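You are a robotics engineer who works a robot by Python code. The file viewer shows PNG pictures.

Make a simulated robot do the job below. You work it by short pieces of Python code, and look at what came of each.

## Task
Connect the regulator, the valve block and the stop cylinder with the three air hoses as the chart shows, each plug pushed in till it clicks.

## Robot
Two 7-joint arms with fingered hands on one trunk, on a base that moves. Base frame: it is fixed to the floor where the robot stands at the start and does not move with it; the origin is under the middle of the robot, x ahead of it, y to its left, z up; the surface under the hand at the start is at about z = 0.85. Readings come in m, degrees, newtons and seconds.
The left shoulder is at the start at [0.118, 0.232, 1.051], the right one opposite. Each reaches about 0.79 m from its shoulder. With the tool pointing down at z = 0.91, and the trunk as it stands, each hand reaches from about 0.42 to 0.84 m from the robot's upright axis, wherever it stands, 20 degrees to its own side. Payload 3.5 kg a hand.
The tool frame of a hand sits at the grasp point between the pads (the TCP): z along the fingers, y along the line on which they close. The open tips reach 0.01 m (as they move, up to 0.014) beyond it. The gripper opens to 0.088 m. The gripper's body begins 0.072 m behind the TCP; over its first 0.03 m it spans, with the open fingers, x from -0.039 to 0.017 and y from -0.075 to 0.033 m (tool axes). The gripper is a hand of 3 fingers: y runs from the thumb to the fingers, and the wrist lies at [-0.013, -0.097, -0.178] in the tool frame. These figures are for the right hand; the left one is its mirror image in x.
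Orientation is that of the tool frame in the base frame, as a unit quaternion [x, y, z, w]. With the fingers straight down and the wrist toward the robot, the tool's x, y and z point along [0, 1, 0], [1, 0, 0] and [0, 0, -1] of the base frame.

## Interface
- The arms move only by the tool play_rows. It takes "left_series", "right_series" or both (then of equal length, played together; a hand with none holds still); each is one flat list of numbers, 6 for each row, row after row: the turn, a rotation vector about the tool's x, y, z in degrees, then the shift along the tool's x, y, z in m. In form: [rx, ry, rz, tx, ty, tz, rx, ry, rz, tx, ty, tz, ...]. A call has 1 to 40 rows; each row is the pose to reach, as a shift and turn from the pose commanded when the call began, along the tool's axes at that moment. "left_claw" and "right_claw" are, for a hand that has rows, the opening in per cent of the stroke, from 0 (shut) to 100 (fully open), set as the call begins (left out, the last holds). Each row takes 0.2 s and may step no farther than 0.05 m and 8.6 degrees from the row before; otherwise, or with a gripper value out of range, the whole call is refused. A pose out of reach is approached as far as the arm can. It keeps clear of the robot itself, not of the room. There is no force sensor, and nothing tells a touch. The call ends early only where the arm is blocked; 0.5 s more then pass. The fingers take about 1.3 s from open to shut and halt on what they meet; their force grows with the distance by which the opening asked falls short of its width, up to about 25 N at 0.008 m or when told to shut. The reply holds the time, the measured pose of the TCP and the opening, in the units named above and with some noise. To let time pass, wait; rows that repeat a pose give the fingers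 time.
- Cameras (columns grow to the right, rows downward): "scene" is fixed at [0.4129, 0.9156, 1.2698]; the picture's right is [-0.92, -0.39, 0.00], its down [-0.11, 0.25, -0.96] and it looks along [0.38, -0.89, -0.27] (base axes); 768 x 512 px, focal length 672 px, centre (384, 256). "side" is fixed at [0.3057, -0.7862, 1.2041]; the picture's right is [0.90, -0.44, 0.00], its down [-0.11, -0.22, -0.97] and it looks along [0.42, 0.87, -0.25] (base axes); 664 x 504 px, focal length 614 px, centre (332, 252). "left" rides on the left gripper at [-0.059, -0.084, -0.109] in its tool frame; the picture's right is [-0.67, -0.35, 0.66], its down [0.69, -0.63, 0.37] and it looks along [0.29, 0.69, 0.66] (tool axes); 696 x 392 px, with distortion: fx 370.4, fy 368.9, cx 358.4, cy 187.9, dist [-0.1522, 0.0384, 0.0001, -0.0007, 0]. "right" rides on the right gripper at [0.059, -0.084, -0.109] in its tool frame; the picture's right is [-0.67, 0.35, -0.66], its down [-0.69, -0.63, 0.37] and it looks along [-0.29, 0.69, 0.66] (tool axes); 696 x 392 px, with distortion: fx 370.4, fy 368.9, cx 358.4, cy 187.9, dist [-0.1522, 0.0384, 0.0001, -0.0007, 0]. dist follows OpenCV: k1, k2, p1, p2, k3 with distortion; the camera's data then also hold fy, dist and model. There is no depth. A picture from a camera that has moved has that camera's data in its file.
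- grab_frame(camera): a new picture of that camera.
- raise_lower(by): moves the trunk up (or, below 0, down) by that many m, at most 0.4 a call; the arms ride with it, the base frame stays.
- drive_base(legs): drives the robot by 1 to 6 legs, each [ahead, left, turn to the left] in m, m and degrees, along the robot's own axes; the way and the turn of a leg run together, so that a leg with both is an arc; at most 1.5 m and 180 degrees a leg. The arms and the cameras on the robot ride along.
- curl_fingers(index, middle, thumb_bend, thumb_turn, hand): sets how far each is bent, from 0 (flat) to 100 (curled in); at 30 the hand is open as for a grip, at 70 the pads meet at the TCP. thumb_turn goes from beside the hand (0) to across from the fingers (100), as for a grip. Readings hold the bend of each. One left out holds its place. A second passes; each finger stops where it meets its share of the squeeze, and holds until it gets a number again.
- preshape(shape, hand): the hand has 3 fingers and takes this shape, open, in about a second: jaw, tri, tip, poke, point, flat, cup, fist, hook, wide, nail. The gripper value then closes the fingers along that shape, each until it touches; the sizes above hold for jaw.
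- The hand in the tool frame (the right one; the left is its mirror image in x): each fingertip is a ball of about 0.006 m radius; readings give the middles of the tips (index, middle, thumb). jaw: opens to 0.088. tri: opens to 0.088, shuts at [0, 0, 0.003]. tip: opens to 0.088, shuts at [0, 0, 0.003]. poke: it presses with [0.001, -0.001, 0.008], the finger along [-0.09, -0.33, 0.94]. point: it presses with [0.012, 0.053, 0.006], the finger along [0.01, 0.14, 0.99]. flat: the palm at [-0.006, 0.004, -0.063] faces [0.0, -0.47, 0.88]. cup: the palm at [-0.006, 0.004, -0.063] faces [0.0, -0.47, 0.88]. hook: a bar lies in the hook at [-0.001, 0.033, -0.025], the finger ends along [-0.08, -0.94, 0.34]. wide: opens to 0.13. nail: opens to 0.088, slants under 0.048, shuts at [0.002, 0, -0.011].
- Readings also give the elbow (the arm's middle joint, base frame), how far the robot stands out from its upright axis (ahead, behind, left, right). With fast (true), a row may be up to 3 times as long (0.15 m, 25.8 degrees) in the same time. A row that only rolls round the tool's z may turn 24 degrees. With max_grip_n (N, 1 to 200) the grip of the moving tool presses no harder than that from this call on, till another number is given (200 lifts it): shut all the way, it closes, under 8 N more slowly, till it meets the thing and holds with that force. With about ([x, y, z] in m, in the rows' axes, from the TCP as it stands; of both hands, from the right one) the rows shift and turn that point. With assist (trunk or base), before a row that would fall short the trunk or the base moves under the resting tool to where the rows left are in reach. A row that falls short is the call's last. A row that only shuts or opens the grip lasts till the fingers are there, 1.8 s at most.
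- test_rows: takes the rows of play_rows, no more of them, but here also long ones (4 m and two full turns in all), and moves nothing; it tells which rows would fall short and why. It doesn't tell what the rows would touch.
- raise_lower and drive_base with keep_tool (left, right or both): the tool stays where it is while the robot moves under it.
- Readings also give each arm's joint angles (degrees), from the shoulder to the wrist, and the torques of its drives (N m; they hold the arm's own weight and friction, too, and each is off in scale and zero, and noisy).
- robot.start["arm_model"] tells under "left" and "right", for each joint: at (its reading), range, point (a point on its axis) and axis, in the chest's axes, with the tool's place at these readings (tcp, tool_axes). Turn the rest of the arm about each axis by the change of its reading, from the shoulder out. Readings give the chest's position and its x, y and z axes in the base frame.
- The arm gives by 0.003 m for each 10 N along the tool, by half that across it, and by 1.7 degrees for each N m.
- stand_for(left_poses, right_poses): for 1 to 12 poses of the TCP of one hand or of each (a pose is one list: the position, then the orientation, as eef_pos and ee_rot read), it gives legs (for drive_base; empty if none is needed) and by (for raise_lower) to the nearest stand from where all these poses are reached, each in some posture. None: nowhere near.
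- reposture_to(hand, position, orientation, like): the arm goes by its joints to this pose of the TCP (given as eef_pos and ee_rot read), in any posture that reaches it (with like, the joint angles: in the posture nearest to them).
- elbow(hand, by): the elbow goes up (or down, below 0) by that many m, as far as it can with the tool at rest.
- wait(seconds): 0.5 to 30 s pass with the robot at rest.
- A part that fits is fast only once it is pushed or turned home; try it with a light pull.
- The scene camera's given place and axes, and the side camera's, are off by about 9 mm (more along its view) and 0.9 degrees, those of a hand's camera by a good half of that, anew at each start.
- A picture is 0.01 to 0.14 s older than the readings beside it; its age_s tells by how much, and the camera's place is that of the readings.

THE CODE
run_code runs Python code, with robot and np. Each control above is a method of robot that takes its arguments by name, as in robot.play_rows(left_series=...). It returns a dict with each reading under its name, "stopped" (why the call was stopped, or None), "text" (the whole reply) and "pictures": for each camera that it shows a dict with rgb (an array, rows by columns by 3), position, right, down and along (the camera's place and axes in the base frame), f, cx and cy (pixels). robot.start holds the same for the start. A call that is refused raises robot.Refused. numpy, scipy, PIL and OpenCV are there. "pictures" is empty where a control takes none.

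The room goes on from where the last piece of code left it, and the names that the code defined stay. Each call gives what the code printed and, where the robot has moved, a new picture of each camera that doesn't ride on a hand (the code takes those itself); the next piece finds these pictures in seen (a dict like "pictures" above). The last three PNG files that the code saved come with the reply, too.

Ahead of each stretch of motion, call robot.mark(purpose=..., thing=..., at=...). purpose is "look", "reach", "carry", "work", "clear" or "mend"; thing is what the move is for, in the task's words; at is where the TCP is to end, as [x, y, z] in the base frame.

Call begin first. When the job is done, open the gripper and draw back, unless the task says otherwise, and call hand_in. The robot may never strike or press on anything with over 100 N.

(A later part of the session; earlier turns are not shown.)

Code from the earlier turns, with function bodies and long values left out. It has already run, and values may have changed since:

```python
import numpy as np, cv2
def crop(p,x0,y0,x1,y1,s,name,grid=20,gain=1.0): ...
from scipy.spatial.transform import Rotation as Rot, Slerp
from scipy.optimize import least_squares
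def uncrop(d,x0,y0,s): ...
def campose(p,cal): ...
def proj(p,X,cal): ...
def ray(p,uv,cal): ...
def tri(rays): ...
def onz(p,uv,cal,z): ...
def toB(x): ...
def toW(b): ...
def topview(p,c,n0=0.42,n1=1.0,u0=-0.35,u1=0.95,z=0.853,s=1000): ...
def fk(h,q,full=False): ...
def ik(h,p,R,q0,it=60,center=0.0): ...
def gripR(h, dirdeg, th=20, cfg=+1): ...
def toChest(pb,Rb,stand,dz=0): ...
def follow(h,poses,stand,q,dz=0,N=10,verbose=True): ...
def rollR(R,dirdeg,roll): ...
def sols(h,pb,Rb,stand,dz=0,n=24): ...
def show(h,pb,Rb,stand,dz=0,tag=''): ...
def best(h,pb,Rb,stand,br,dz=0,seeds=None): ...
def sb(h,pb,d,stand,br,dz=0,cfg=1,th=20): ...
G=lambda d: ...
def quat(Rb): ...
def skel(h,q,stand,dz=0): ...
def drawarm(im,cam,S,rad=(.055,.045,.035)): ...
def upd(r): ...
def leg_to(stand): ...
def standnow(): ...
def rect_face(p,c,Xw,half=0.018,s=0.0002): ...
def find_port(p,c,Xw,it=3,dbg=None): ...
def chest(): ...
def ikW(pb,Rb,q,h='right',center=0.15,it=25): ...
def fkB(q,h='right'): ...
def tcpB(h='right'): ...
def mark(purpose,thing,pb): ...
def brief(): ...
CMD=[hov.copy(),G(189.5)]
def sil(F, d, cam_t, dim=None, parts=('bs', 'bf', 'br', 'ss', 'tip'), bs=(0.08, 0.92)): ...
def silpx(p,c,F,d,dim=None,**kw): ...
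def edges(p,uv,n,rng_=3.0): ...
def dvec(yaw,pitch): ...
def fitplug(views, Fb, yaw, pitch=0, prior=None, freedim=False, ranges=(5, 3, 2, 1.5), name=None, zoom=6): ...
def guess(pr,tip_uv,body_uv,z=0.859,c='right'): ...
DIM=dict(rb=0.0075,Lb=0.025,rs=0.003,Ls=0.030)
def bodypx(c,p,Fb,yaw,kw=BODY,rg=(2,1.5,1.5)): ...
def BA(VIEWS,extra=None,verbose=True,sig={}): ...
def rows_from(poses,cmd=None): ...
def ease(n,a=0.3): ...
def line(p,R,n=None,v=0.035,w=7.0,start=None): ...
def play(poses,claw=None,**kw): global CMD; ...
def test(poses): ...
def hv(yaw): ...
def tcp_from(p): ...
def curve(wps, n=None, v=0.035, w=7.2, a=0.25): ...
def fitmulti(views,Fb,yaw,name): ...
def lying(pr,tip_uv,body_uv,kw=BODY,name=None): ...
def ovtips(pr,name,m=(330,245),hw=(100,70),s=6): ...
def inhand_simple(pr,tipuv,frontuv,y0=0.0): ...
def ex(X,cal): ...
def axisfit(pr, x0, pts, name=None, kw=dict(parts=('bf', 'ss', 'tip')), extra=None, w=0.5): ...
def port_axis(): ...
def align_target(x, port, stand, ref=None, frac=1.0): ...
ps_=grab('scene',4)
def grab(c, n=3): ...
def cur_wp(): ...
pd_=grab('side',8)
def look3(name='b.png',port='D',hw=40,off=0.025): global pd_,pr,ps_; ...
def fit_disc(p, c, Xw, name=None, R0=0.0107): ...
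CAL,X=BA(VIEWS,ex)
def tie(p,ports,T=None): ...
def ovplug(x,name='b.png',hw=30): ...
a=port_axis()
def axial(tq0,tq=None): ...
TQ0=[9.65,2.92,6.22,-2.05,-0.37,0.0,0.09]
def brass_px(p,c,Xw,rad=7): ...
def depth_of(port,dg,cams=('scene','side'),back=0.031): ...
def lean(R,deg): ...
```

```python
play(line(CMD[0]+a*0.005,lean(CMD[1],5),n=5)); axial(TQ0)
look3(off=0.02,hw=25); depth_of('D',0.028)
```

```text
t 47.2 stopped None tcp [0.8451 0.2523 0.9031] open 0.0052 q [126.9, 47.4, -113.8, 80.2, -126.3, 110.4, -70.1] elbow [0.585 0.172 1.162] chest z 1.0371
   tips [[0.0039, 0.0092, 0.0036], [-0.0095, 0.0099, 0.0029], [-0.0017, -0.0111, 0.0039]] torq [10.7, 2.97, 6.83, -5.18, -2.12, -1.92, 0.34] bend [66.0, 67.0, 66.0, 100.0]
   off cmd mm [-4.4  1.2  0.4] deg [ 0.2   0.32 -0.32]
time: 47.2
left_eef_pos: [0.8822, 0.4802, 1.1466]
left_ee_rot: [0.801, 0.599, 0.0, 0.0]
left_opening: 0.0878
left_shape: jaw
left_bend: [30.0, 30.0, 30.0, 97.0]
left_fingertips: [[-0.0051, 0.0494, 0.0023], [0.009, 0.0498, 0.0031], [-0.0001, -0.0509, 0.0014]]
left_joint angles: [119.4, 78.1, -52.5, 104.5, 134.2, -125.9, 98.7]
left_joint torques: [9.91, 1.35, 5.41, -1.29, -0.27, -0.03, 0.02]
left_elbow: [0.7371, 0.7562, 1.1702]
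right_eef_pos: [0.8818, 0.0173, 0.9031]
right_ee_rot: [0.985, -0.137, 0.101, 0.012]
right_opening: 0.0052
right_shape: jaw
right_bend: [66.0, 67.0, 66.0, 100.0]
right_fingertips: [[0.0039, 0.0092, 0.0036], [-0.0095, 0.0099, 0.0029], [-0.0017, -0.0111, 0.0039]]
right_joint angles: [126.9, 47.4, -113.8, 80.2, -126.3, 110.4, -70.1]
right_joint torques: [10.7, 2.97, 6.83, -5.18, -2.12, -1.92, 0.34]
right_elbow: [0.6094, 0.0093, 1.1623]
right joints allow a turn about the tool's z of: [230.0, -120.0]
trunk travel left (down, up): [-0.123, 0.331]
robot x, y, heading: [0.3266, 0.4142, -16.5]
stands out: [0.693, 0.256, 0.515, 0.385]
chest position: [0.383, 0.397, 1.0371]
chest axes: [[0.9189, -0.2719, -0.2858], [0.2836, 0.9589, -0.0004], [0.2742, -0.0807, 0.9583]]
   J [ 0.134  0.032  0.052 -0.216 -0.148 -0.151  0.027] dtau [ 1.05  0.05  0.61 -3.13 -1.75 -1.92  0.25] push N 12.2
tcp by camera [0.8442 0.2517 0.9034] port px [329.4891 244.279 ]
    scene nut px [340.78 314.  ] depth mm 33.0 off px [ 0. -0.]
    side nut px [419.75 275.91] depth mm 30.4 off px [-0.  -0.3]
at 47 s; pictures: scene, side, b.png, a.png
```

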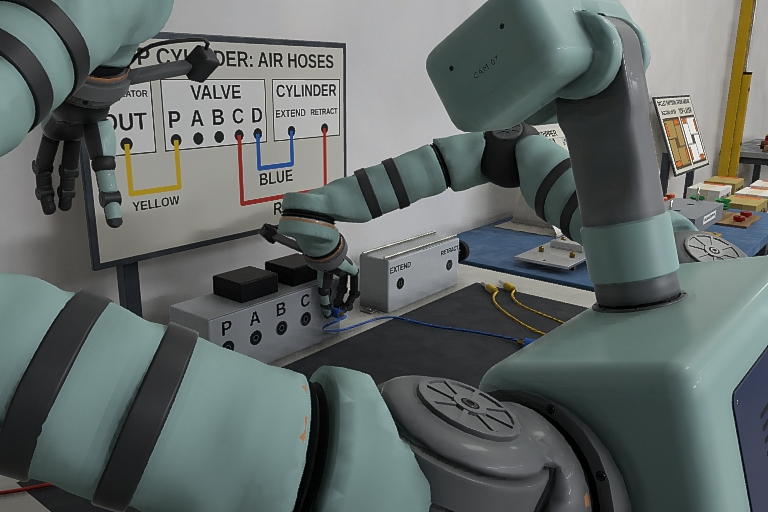

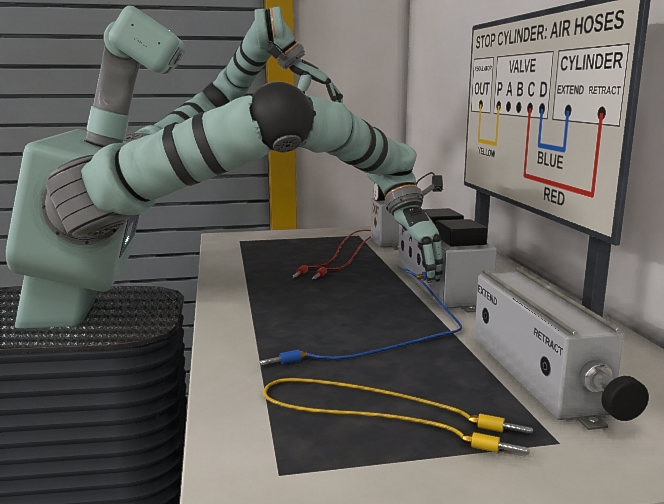

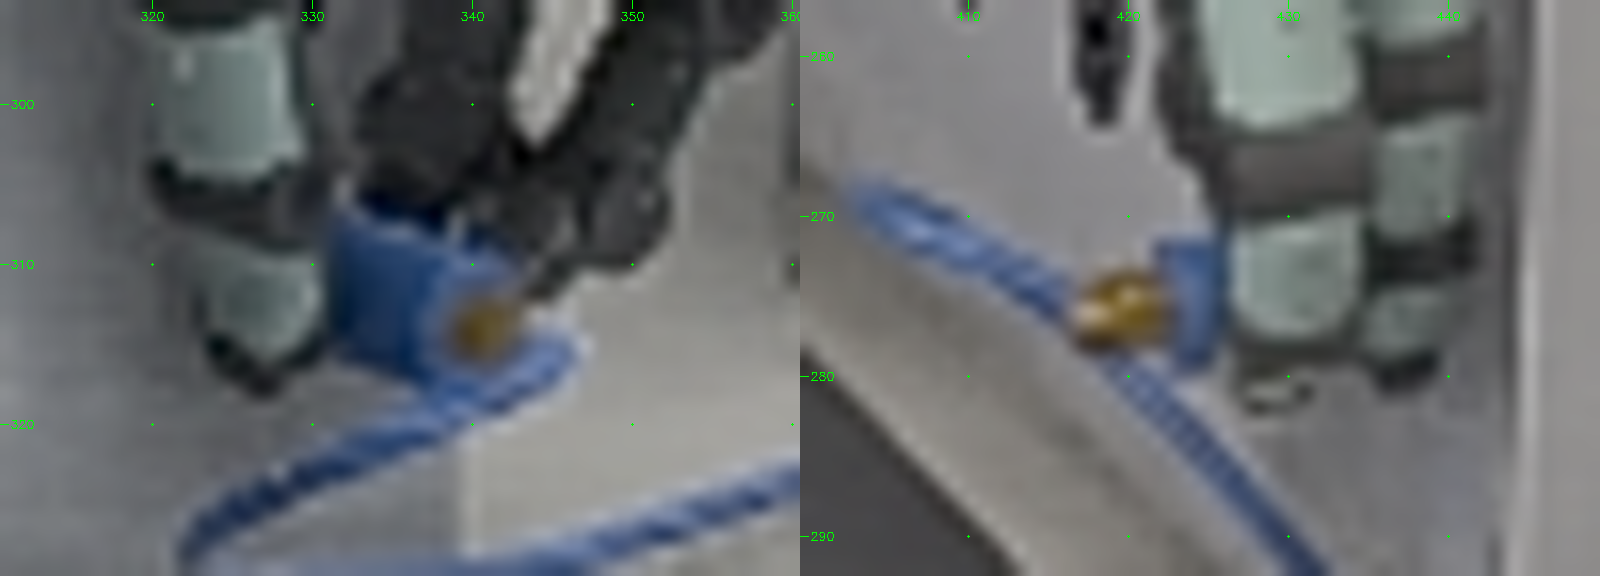

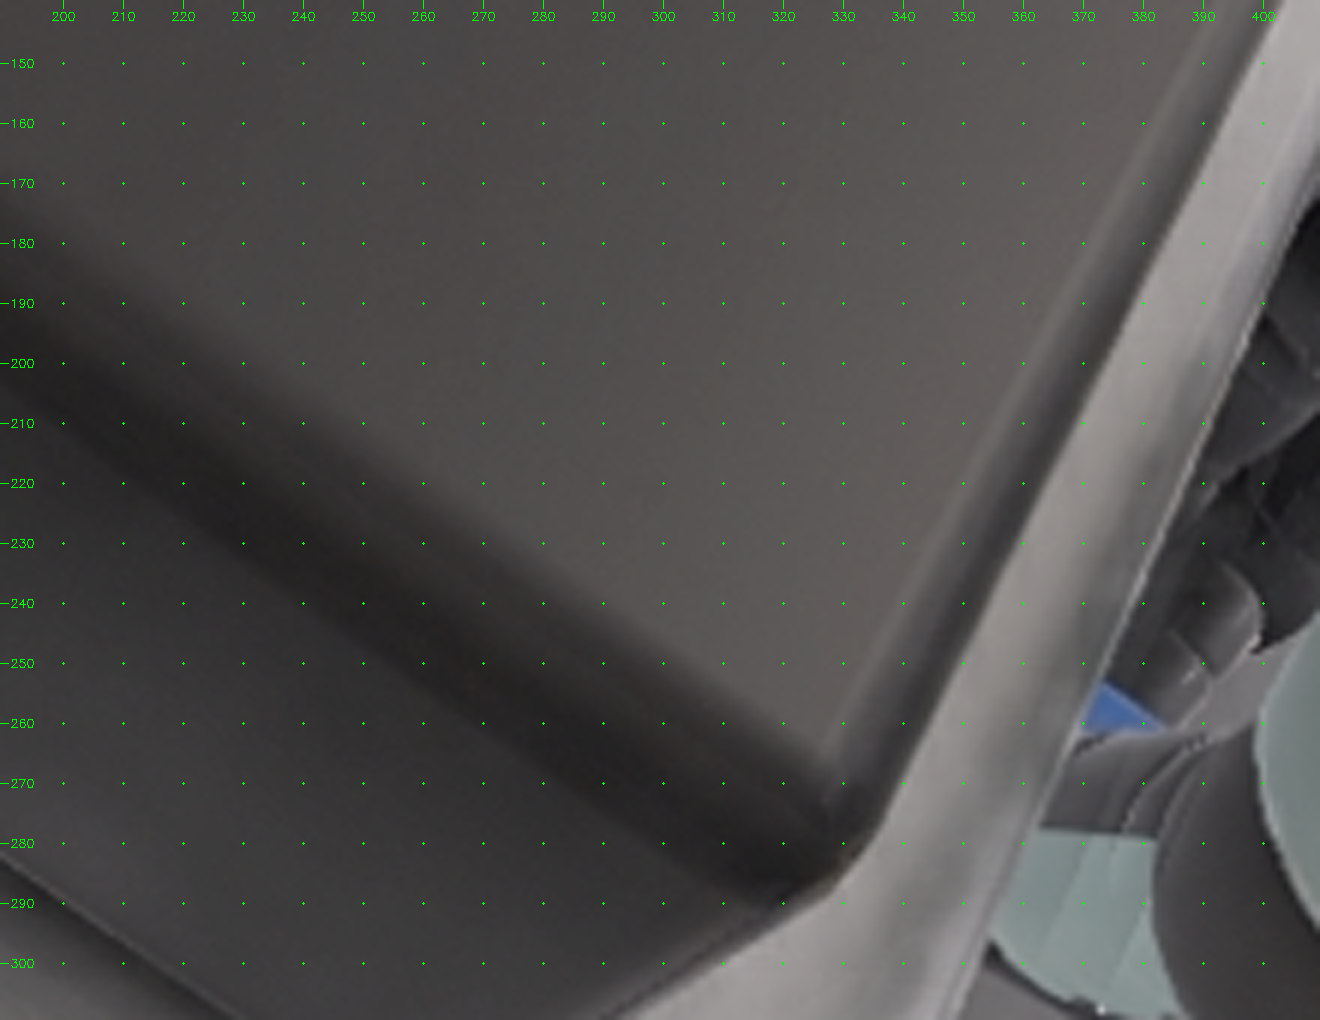

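```python
def play(poses,claw=None,**kw):
    global CMD
    a=dict(right_series=rows_from(poses),**kw)
    if claw is not None: a['right_claw']=float(claw)
    r=upd(robot.play_rows(**a)); CMD=[np.array(poses[-1][0],float),poses[-1][1]]
    brief(); p,R=tcpB(); print('   off cmd mm',((p-CMD[0])*1e3).round(1),'deg',np.degrees(Rot.from_matrix(R@CMD[1].T).as_rotvec()).round(2))
    if r['stopped'] or np.linalg.norm(p-CMD[0])>0.012: print(r['text'])
    return r
play(line(CMD[0]+a*0.003,CMD[1],n=3)); axial(TQ0)
look3(off=0.02,hw=25); depth_of('D',0.03)
```

```text
t 48.0 stopped None tcp [0.8449 0.252  0.9032] open 0.0052 q [126.7, 47.0, -113.9, 79.4, -126.1, 110.4, -70.7] elbow [0.587 0.171 1.166] chest z 1.038
   tips [[0.0049, 0.0087, 0.004], [-0.0081, 0.0098, 0.003], [-0.0017, -0.0111, 0.0039]] torq [13.5, 3.77, 8.21, -8.02, -4.15, -4.21, 0.52] bend [66.0, 67.0, 66.0, 100.0]
   off cmd mm [-7.7  0.9  0.5] deg [ 0.26  0.57 -0.18]
   J [ 0.134  0.032  0.051 -0.215 -0.148 -0.151  0.027] dtau [ 3.85  0.85  1.99 -5.97 -3.78 -4.21  0.43] push N 26.2
tcp by camera [0.845  0.2531 0.9024] port px [333.3794 242.1497]
    scene nut px [340.77 313.87] depth mm 33.1 off px [-0.   0.1]
    side nut px [419.89 275.68] depth mm 30.7 off px [-0.  -0.1]
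at 48 s; pictures: scene, side, b.png, a.png
```

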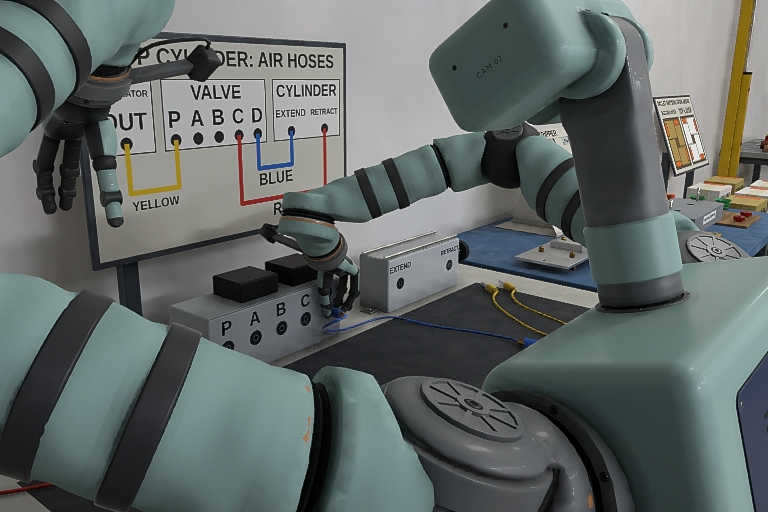

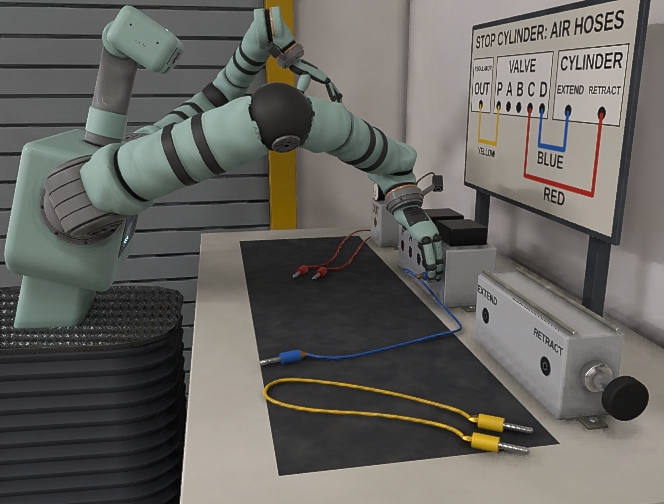

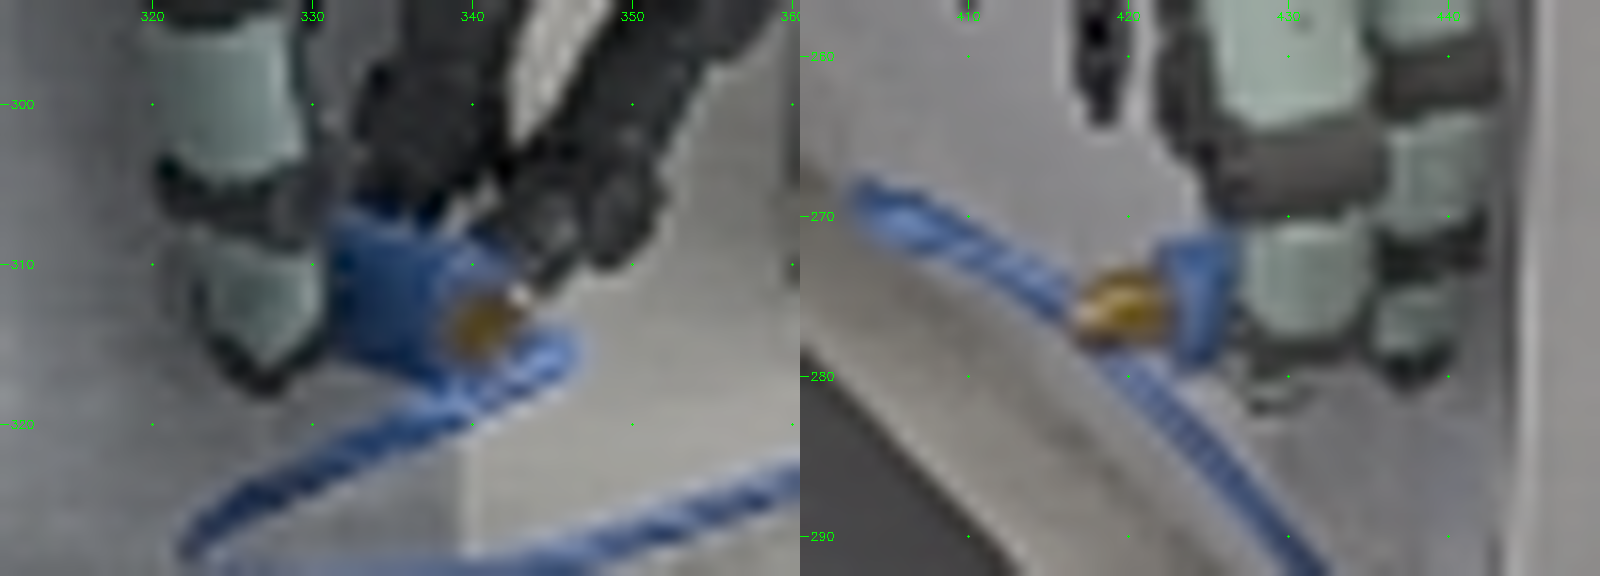

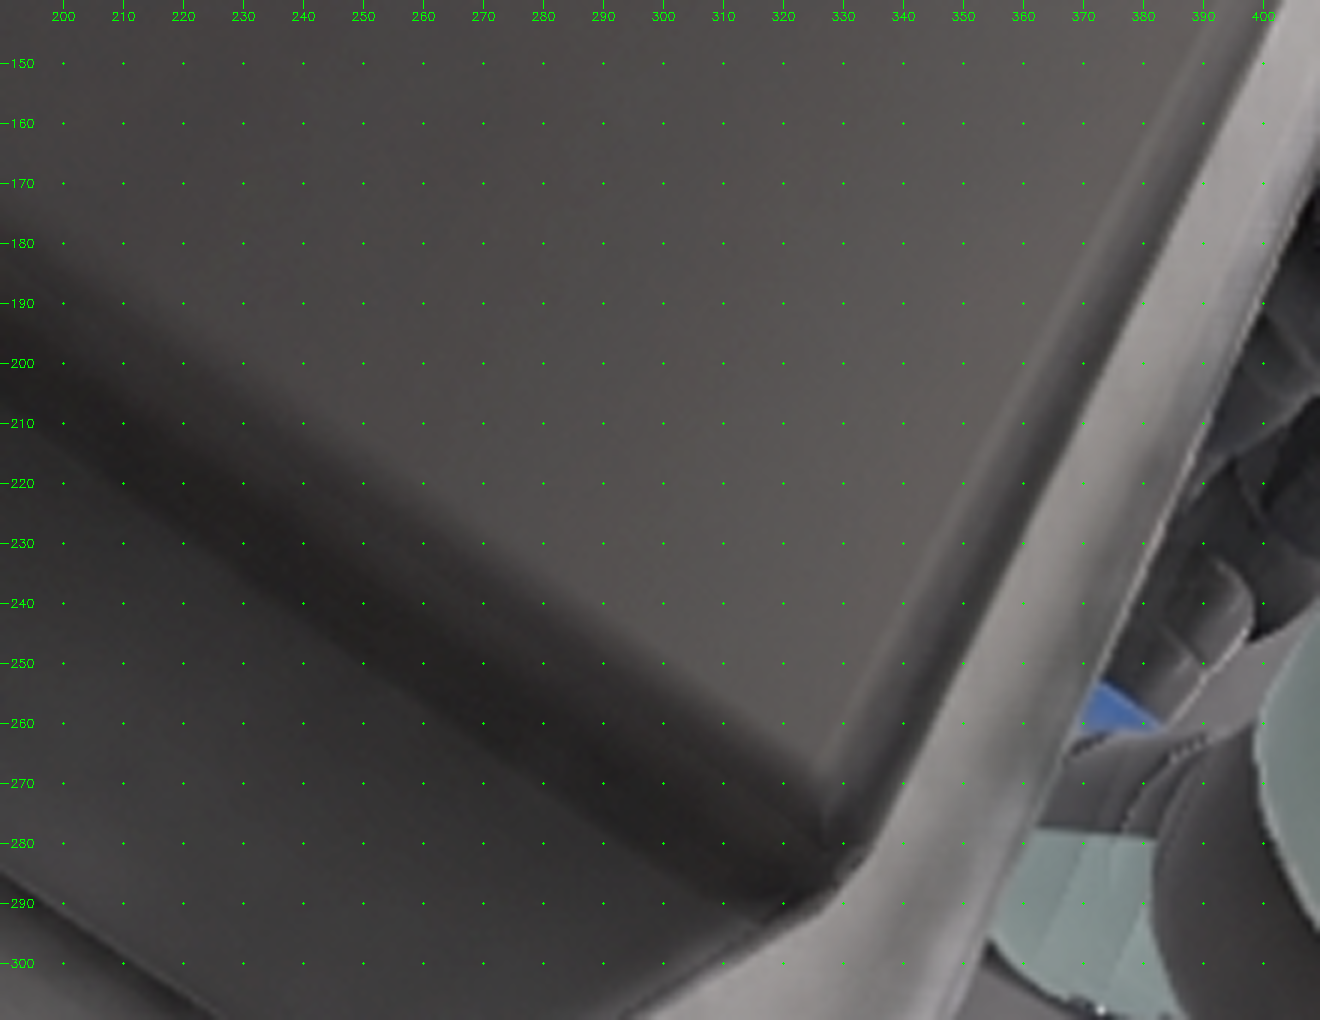

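```python
play(line(CMD[0]-a*0.012,CMD[1],n=5)); axial(TQ0)
look3(off=0.02,hw=25); depth_of('D',0.03)
```

```text
t 49.1 stopped None tcp [0.8431 0.2506 0.9027] open 0.0057 q [127.5, 48.5, -113.9, 82.6, -126.7, 110.4, -68.8] elbow [0.585 0.169 1.168] chest z 1.0361
   tips [[0.0053, 0.0097, 0.0043], [-0.0081, 0.0098, 0.003], [-0.0003, -0.0105, 0.0036]] torq [9.9, 3.21, 5.86, -2.0, -0.22, 0.35, 0.06] bend [66.0, 67.0, 66.0, 100.0]
   off cmd mm [ 2.6 -0.4  0. ] deg [0.08 0.09 0.03]
   J [ 0.134  0.031  0.055 -0.22  -0.151 -0.149  0.027] dtau [ 0.25  0.29 -0.36  0.05  0.15  0.35 -0.03] push N -1.5
tcp by camera [0.8426 0.2521 0.9028] port px [327.332  240.7887]
    scene nut px [340.76 313.87] depth mm 33.1 off px [-0.   0.1]
    side nut px [419.9  275.67] depth mm 30.7 off px [-0. -0.]
at 49 s; pictures: scene, side, b.png, a.png
```

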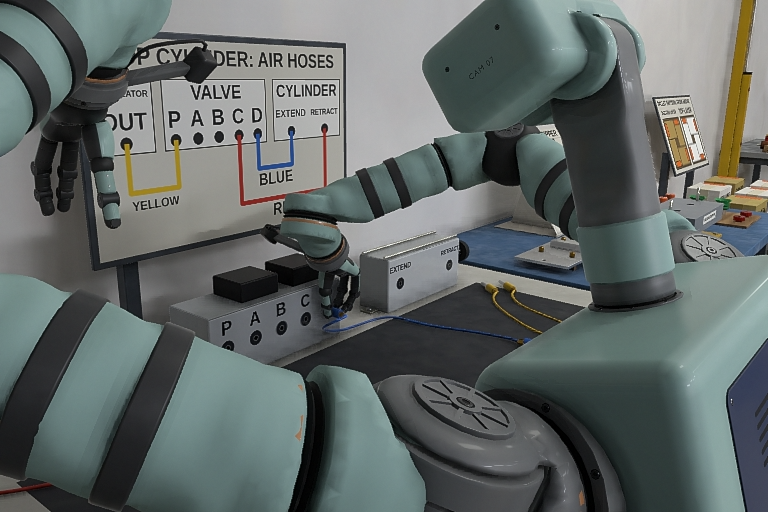

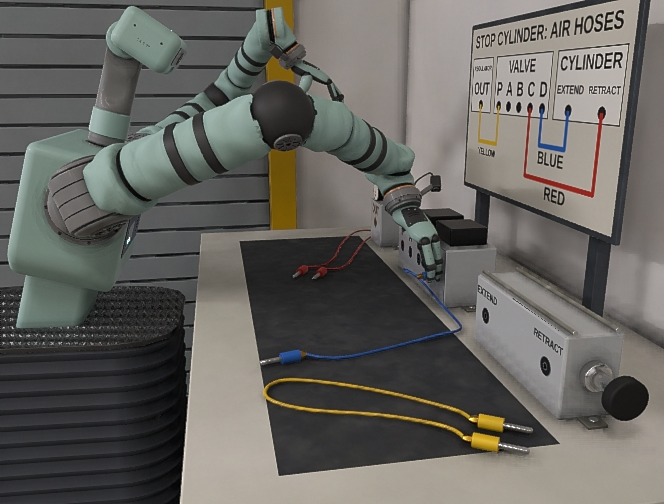

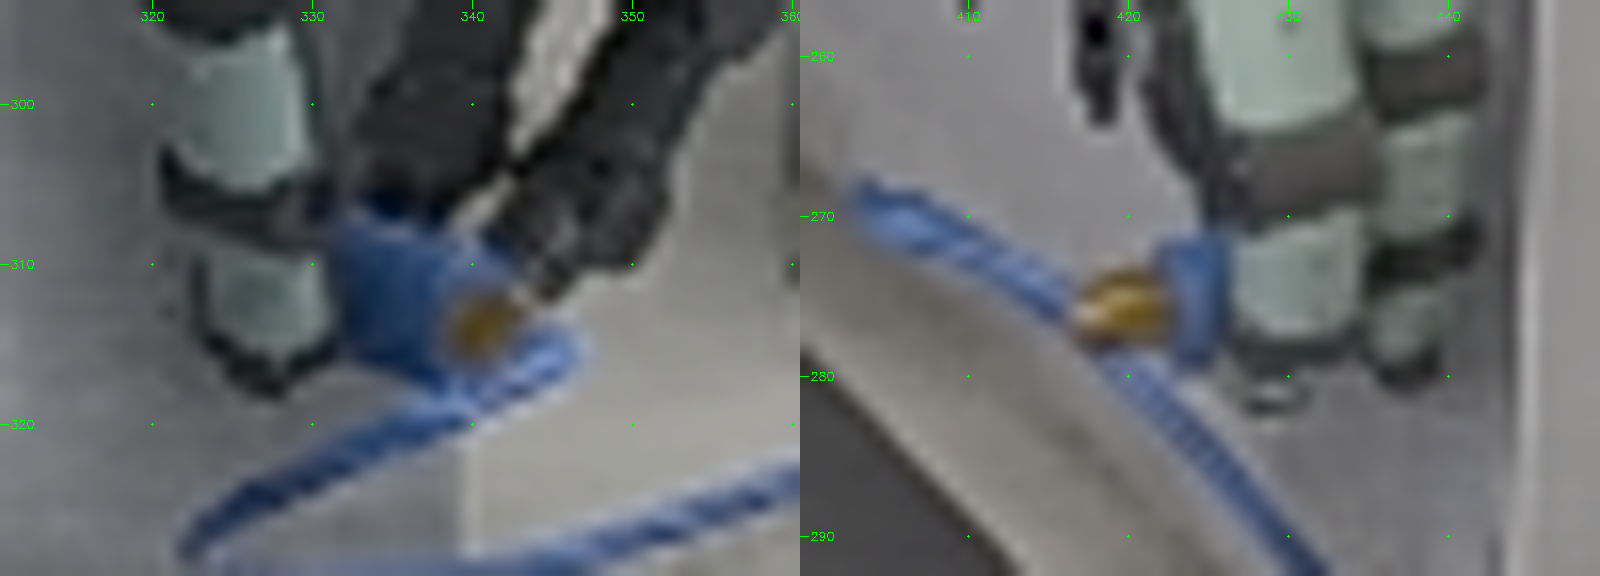

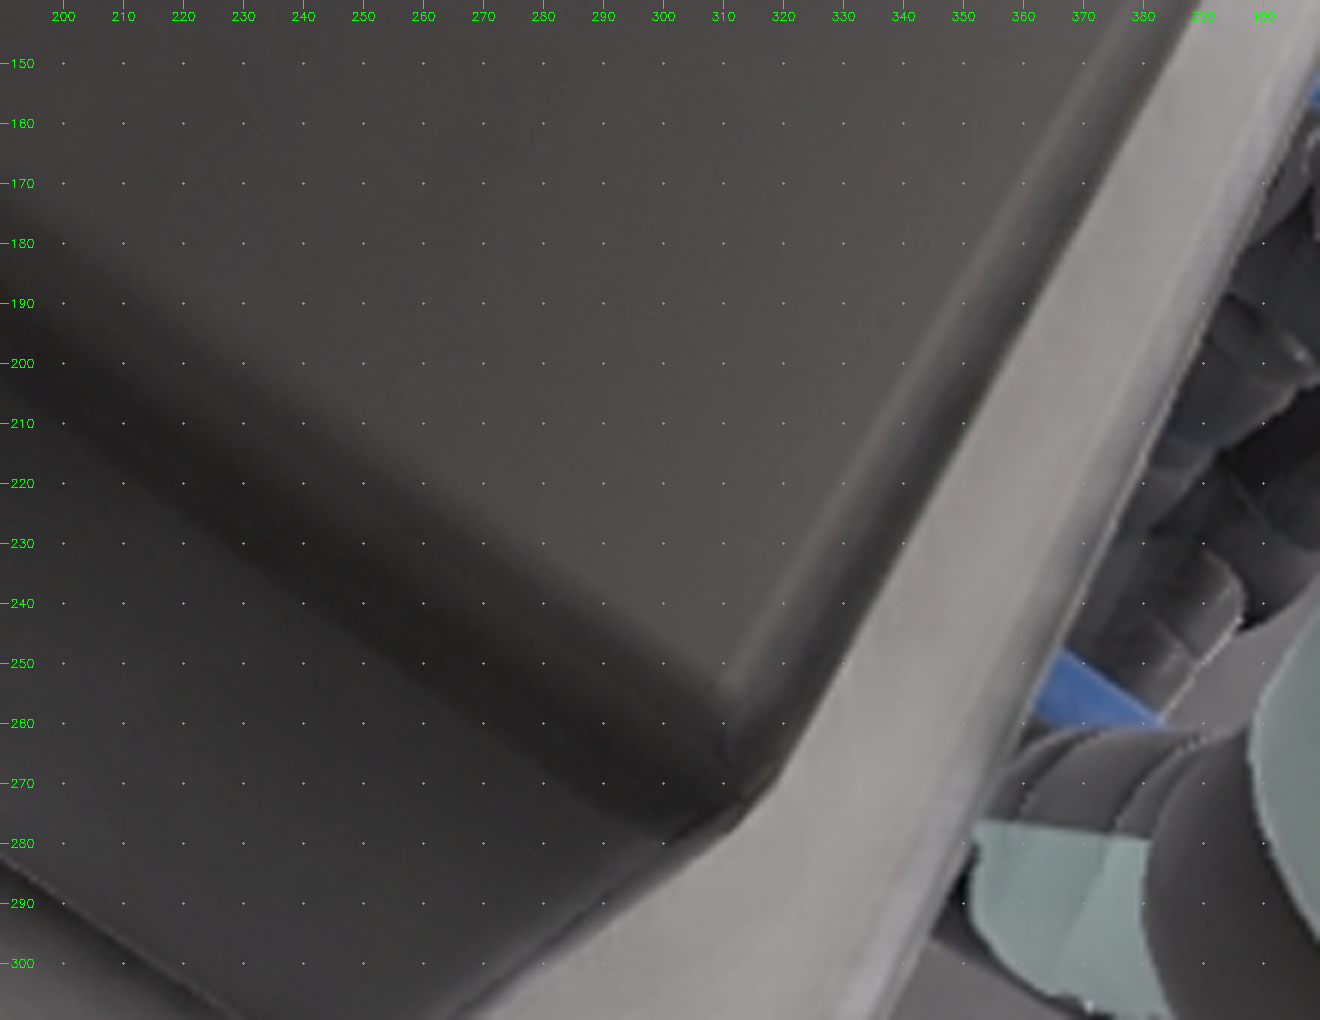

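```python
play(line(CMD[0]-a*0.005,CMD[1],n=3)); axial(TQ0)
look3(off=0.02,hw=25); depth_of('D',0.03)
```

```text
t 50.0 stopped None tcp [0.8405 0.2507 0.9023] open 0.0056 q [127.9, 49.2, -113.9, 84.4, -127.0, 110.4, -67.8] elbow [0.581 0.165 1.17 ] chest z 1.0365
   tips [[0.0074, 0.0095, 0.0043], [-0.0081, 0.0098, 0.003], [0.001, -0.0121, 0.0028]] torq [9.25, 3.44, 4.74, -0.15, 1.07, 2.09, -0.1] bend [66.0, 67.0, 66.0, 100.0]
   off cmd mm [ 4.9 -0.3 -0.4] deg [ 0.1  -0.14  0.14]
   J [ 0.134  0.031  0.056 -0.223 -0.153 -0.148  0.027] dtau [-0.4   0.52 -1.48  1.9   1.44  2.09 -0.19] push N -11.2
tcp by camera [0.8398 0.2515 0.9028] port px [321.1347 237.8924]
    scene nut px [341.62 314.25] depth mm 31.2 off px [ 0. -0.]
    side nut px [419.05 275.99] depth mm 29.2 off px [-0.  -0.3]
at 50 s; pictures: scene, side, b.png, a.png
```

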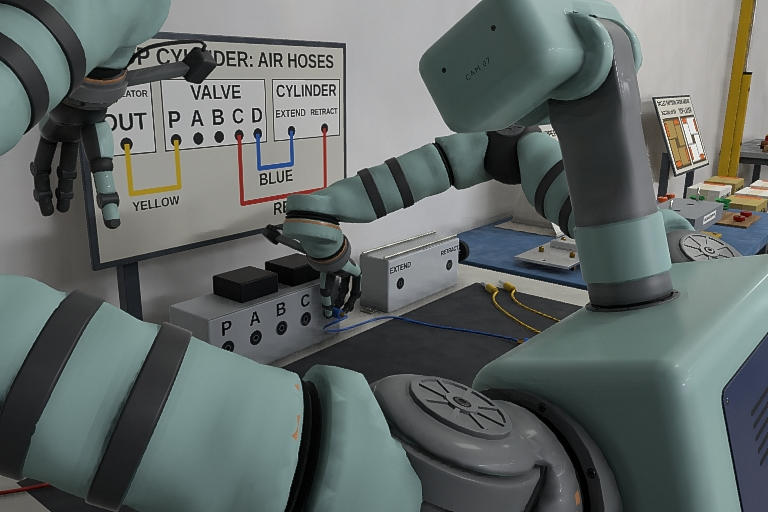

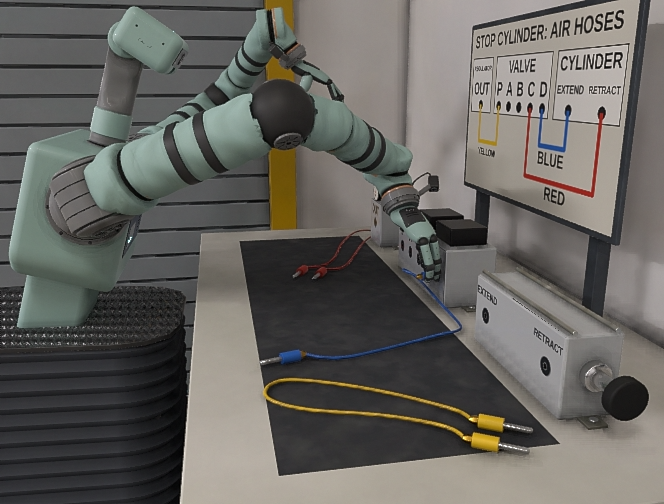

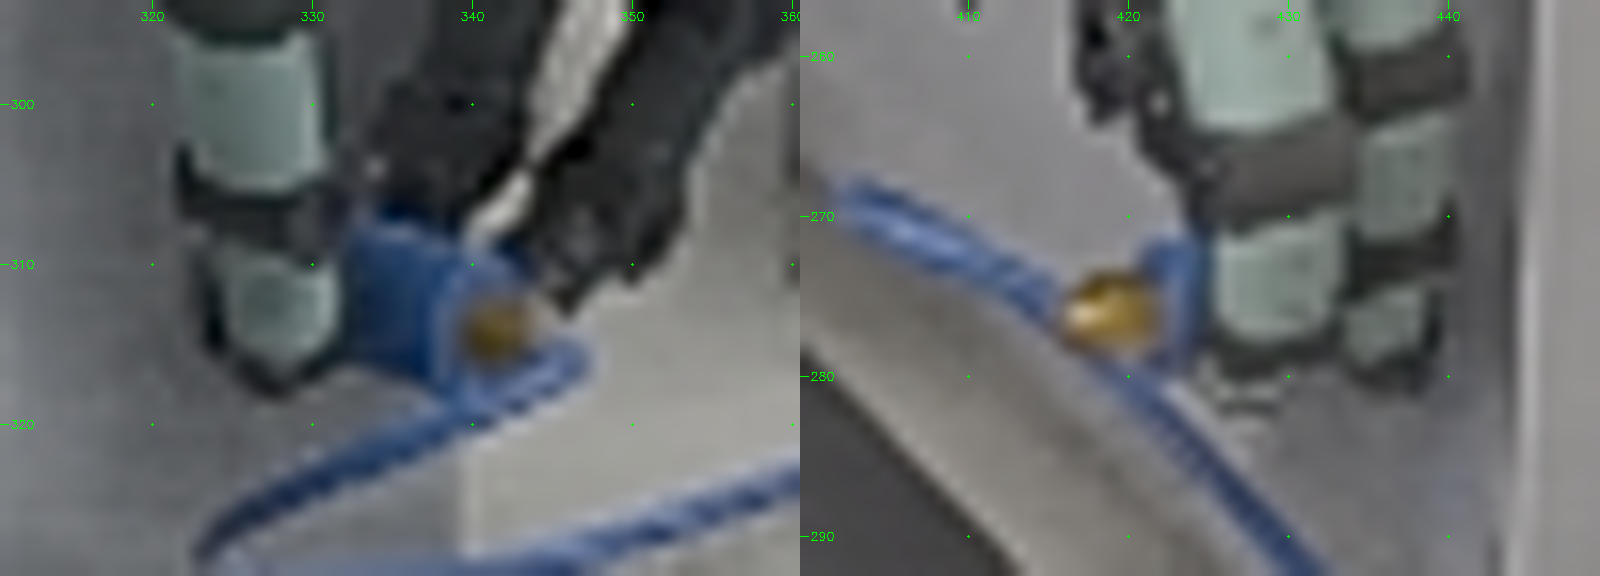

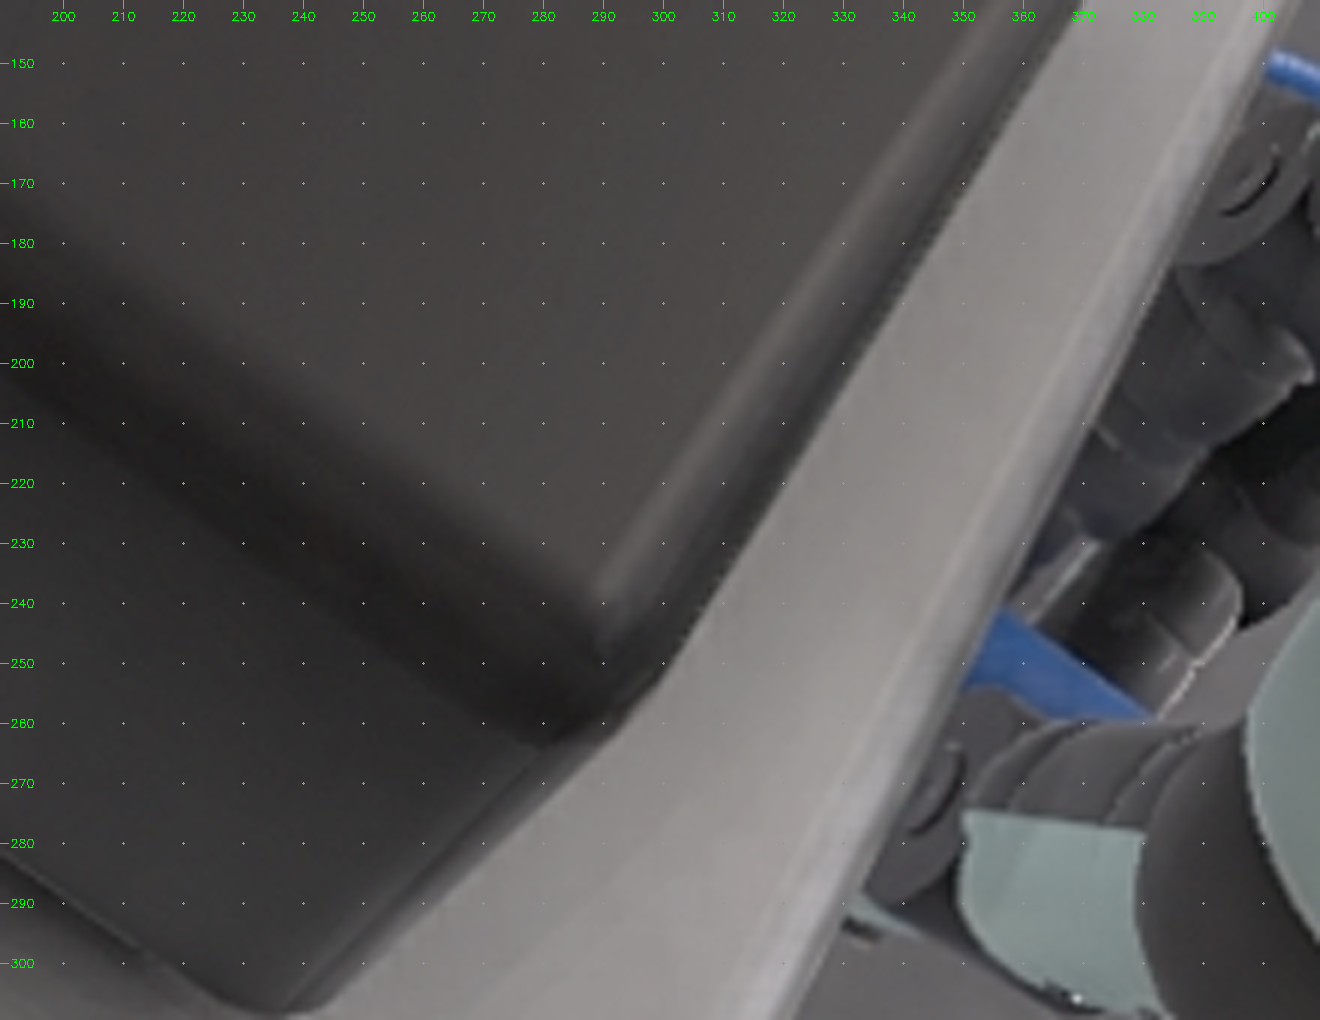

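```python
play(line(CMD[0]-a*0.002,CMD[1],n=2)); axial(TQ0)
ps_=grab('scene',6); pd_=grab('side',6); depth_of('D',0.03)
```

```text
t 50.7 stopped None tcp [0.8358 0.2503 0.9027] open 0.0056 q [128.1, 49.5, -113.9, 85.2, -127.1, 110.5, -67.4] elbow [0.581 0.162 1.174] chest z 1.0366
   tips [[0.0074, 0.0095, 0.0043], [-0.0081, 0.0098, 0.003], [0.001, -0.0121, 0.0028]] torq [8.77, 2.77, 5.11, -0.61, 1.08, 1.98, -0.14] bend [66.0, 67.0, 66.0, 100.0]
   off cmd mm [ 2.3 -0.7  0. ] deg [ 0.1  -0.14  0.14]
   J [ 0.133  0.031  0.056 -0.224 -0.154 -0.148  0.027] dtau [-0.88 -0.15 -1.11  1.44  1.45  1.98 -0.23] push N -10.9
    scene nut px [343.17 314.78] depth mm 27.9 off px [ 0.  -0.1]
    side nut px [416.96 276.03] depth mm 25.6 off px [-0.  -0.2]
at 51 s; pictures: scene, side
```

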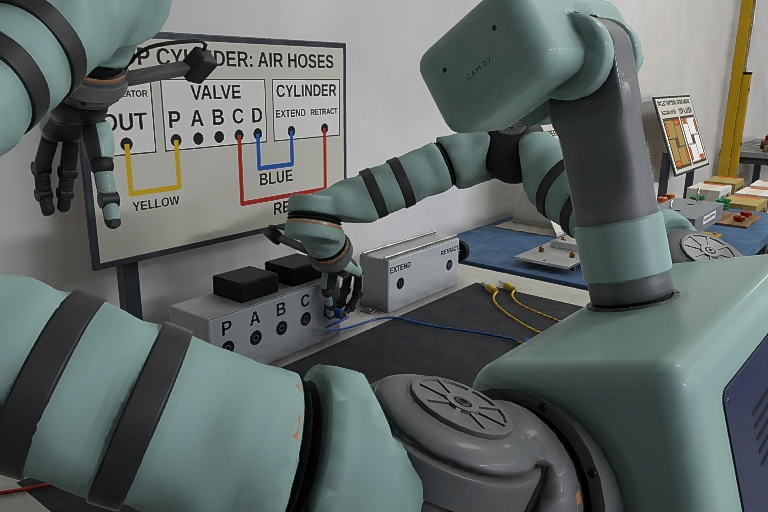

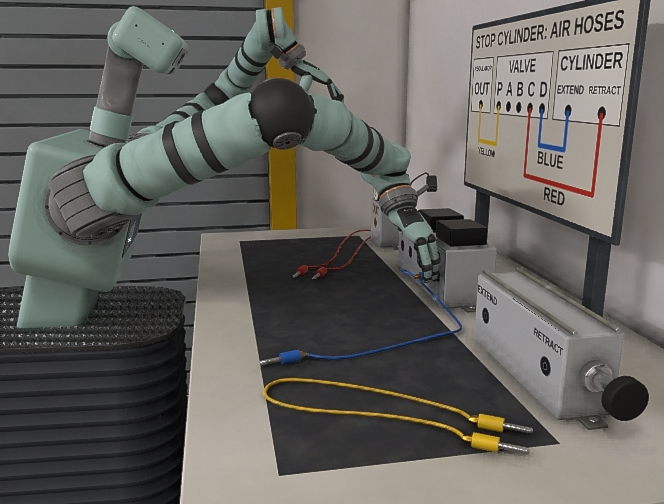

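```python
mark('mend','blue hose plug into valve port D',[0.845,0.252,0.903])
play(line(CMD[0]+a*0.0185,lean(CMD[1],3),n=8)); axial(TQ0)
look3(off=0.02,hw=25); depth_of('D',0.03)
```

```text
t 52.7 stopped None tcp [0.8454 0.2507 0.9027] open 0.0057 q [126.9, 48.2, -113.7, 82.3, -127.9, 109.2, -66.4] elbow [0.584 0.167 1.164] chest z 1.0367
   tips [[0.0036, 0.0088, 0.0042], [-0.0081, 0.0098, 0.003], [-0.0052, -0.0113, 0.0019]] torq [12.94, 3.27, 8.69, -6.79, -3.61, -3.75, 0.45] bend [67.0, 67.0, 65.0, 100.0]
   off cmd mm [-6.7 -0.4  0. ] deg [-0.01  0.63 -0.37]
   J [ 0.133  0.031  0.054 -0.218 -0.15  -0.148  0.027] dtau [ 3.29  0.35  2.47 -4.74 -3.24 -3.75  0.36] push N 22.9
tcp by camera [0.845  0.2507 0.9038] port px [329.2369 248.4261]
    scene nut px [342.35 314.13] depth mm 29.9 off px [-0.1  0.3]
    side nut px [418.38 275.73] depth mm 28.1 off px [-0. -0.]
at 53 s; pictures: scene, side, b.png, a.png
```

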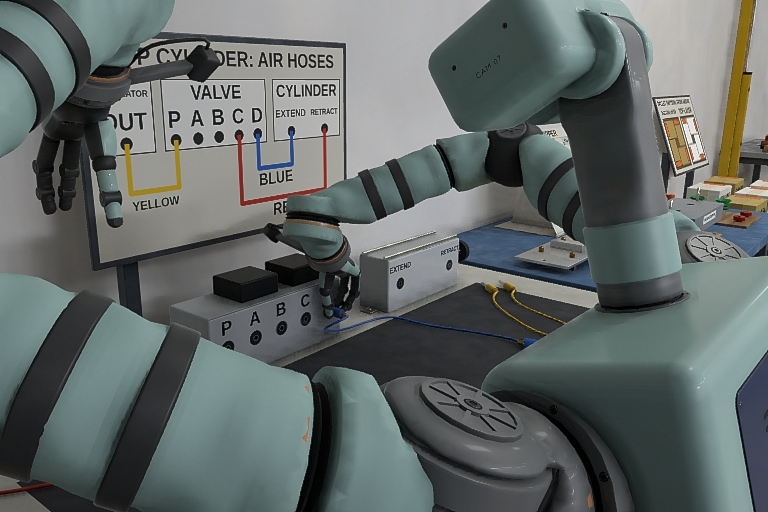

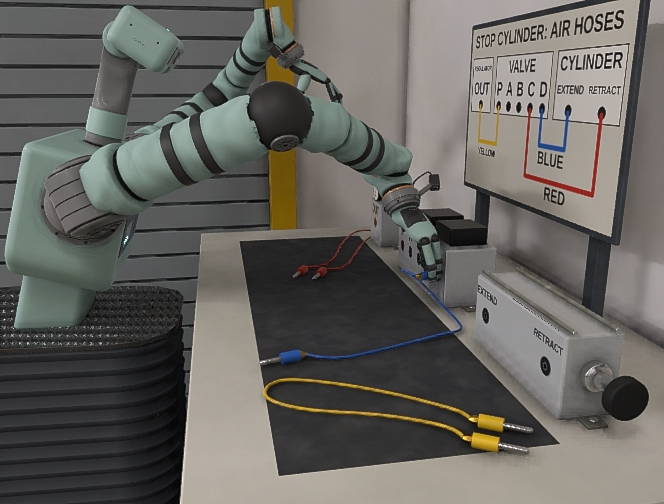

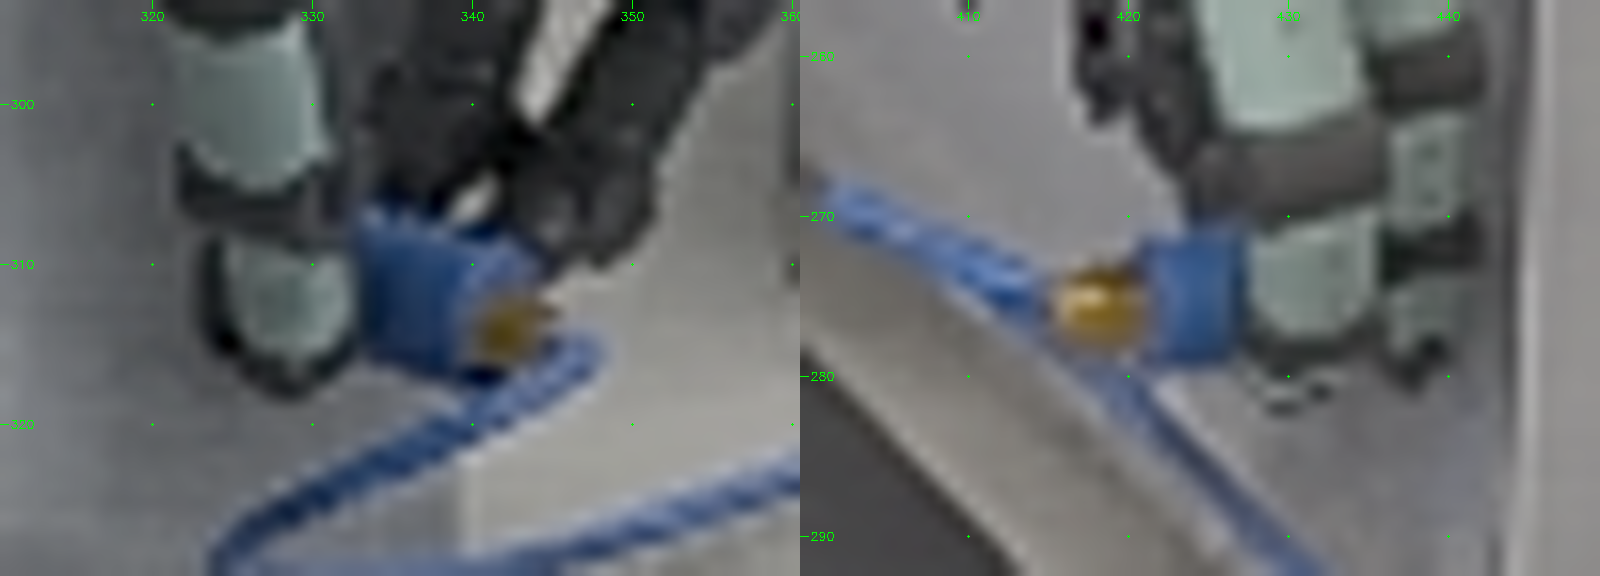

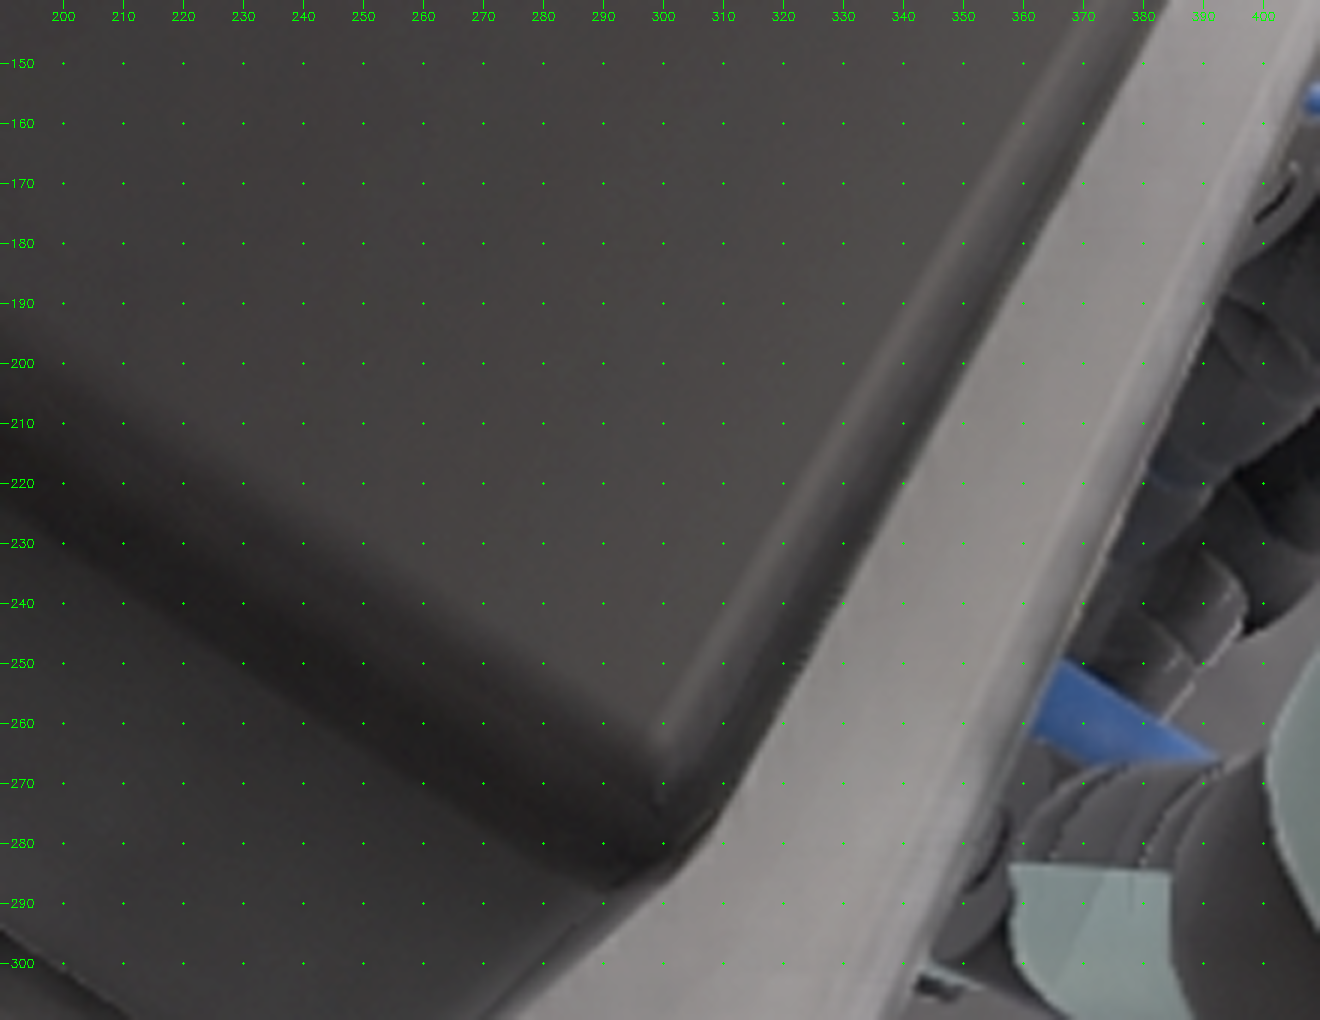

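```python
play(line(CMD[0]-a*0.008,CMD[1],n=3)); axial(TQ0)
p=CMD[0].copy(); tgt=p+a*(0.8322-p[0]); tgt[2]=0.9035
ps=[(p,CMD[1])]+line(tgt,CMD[1],n=4)
play(ps,claw=30)
look3(off=0.02,hw=25); depth_of('D',0.028)
```

```text
t 53.5 stopped None tcp [0.8434 0.2503 0.9037] open 0.0057 q [126.4, 49.5, -112.1, 84.6, -130.1, 110.5, -65.7] elbow [0.583 0.16  1.167] chest z 1.0389
   tips [[0.0055, 0.0093, 0.0046], [-0.0081, 0.0098, 0.003], [-0.0024, -0.0115, 0.0027]] torq [10.47, 2.78, 7.03, -2.48, -0.73, -0.28, 0.1] bend [67.0, 67.0, 65.0, 100.0]
   off cmd mm [-0.7 -0.7  1. ] deg [-0.13  0.27 -0.04]
   J [ 0.133  0.032  0.057 -0.218 -0.153 -0.147  0.027] dtau [ 0.82 -0.14  0.81 -0.43 -0.36 -0.28  0.01] push N 2.1
t 55.7 stopped None tcp [0.8313 0.2521 0.9039] open 0.0273 q [127.2, 51.0, -112.2, 88.7, -130.5, 111.0, -63.8] elbow [0.578 0.153 1.171] chest z 1.0388
   tips [[0.0054, 0.0188, 0.0033], [-0.0088, 0.0189, 0.0024], [-0.0004, -0.02, 0.0019]] torq [9.77, 2.75, 6.65, -2.54, -0.28, 0.08, 0.06] bend [58.0, 58.0, 57.0, 100.0]
   off cmd mm [-0.9  1.1  0.4] deg [-0.24  0.02  0.17]
tcp by camera [0.8312 0.2519 0.9031] port px [303.0742 226.2742]
    scene nut px [342.08 314.11] depth mm 30.4 off px [-0.1  0.2]
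    side nut px [417.85 275.61] depth mm 27.2 off px [0.  0.1]
at 56 s; pictures: scene, side, b.png, a.png
```

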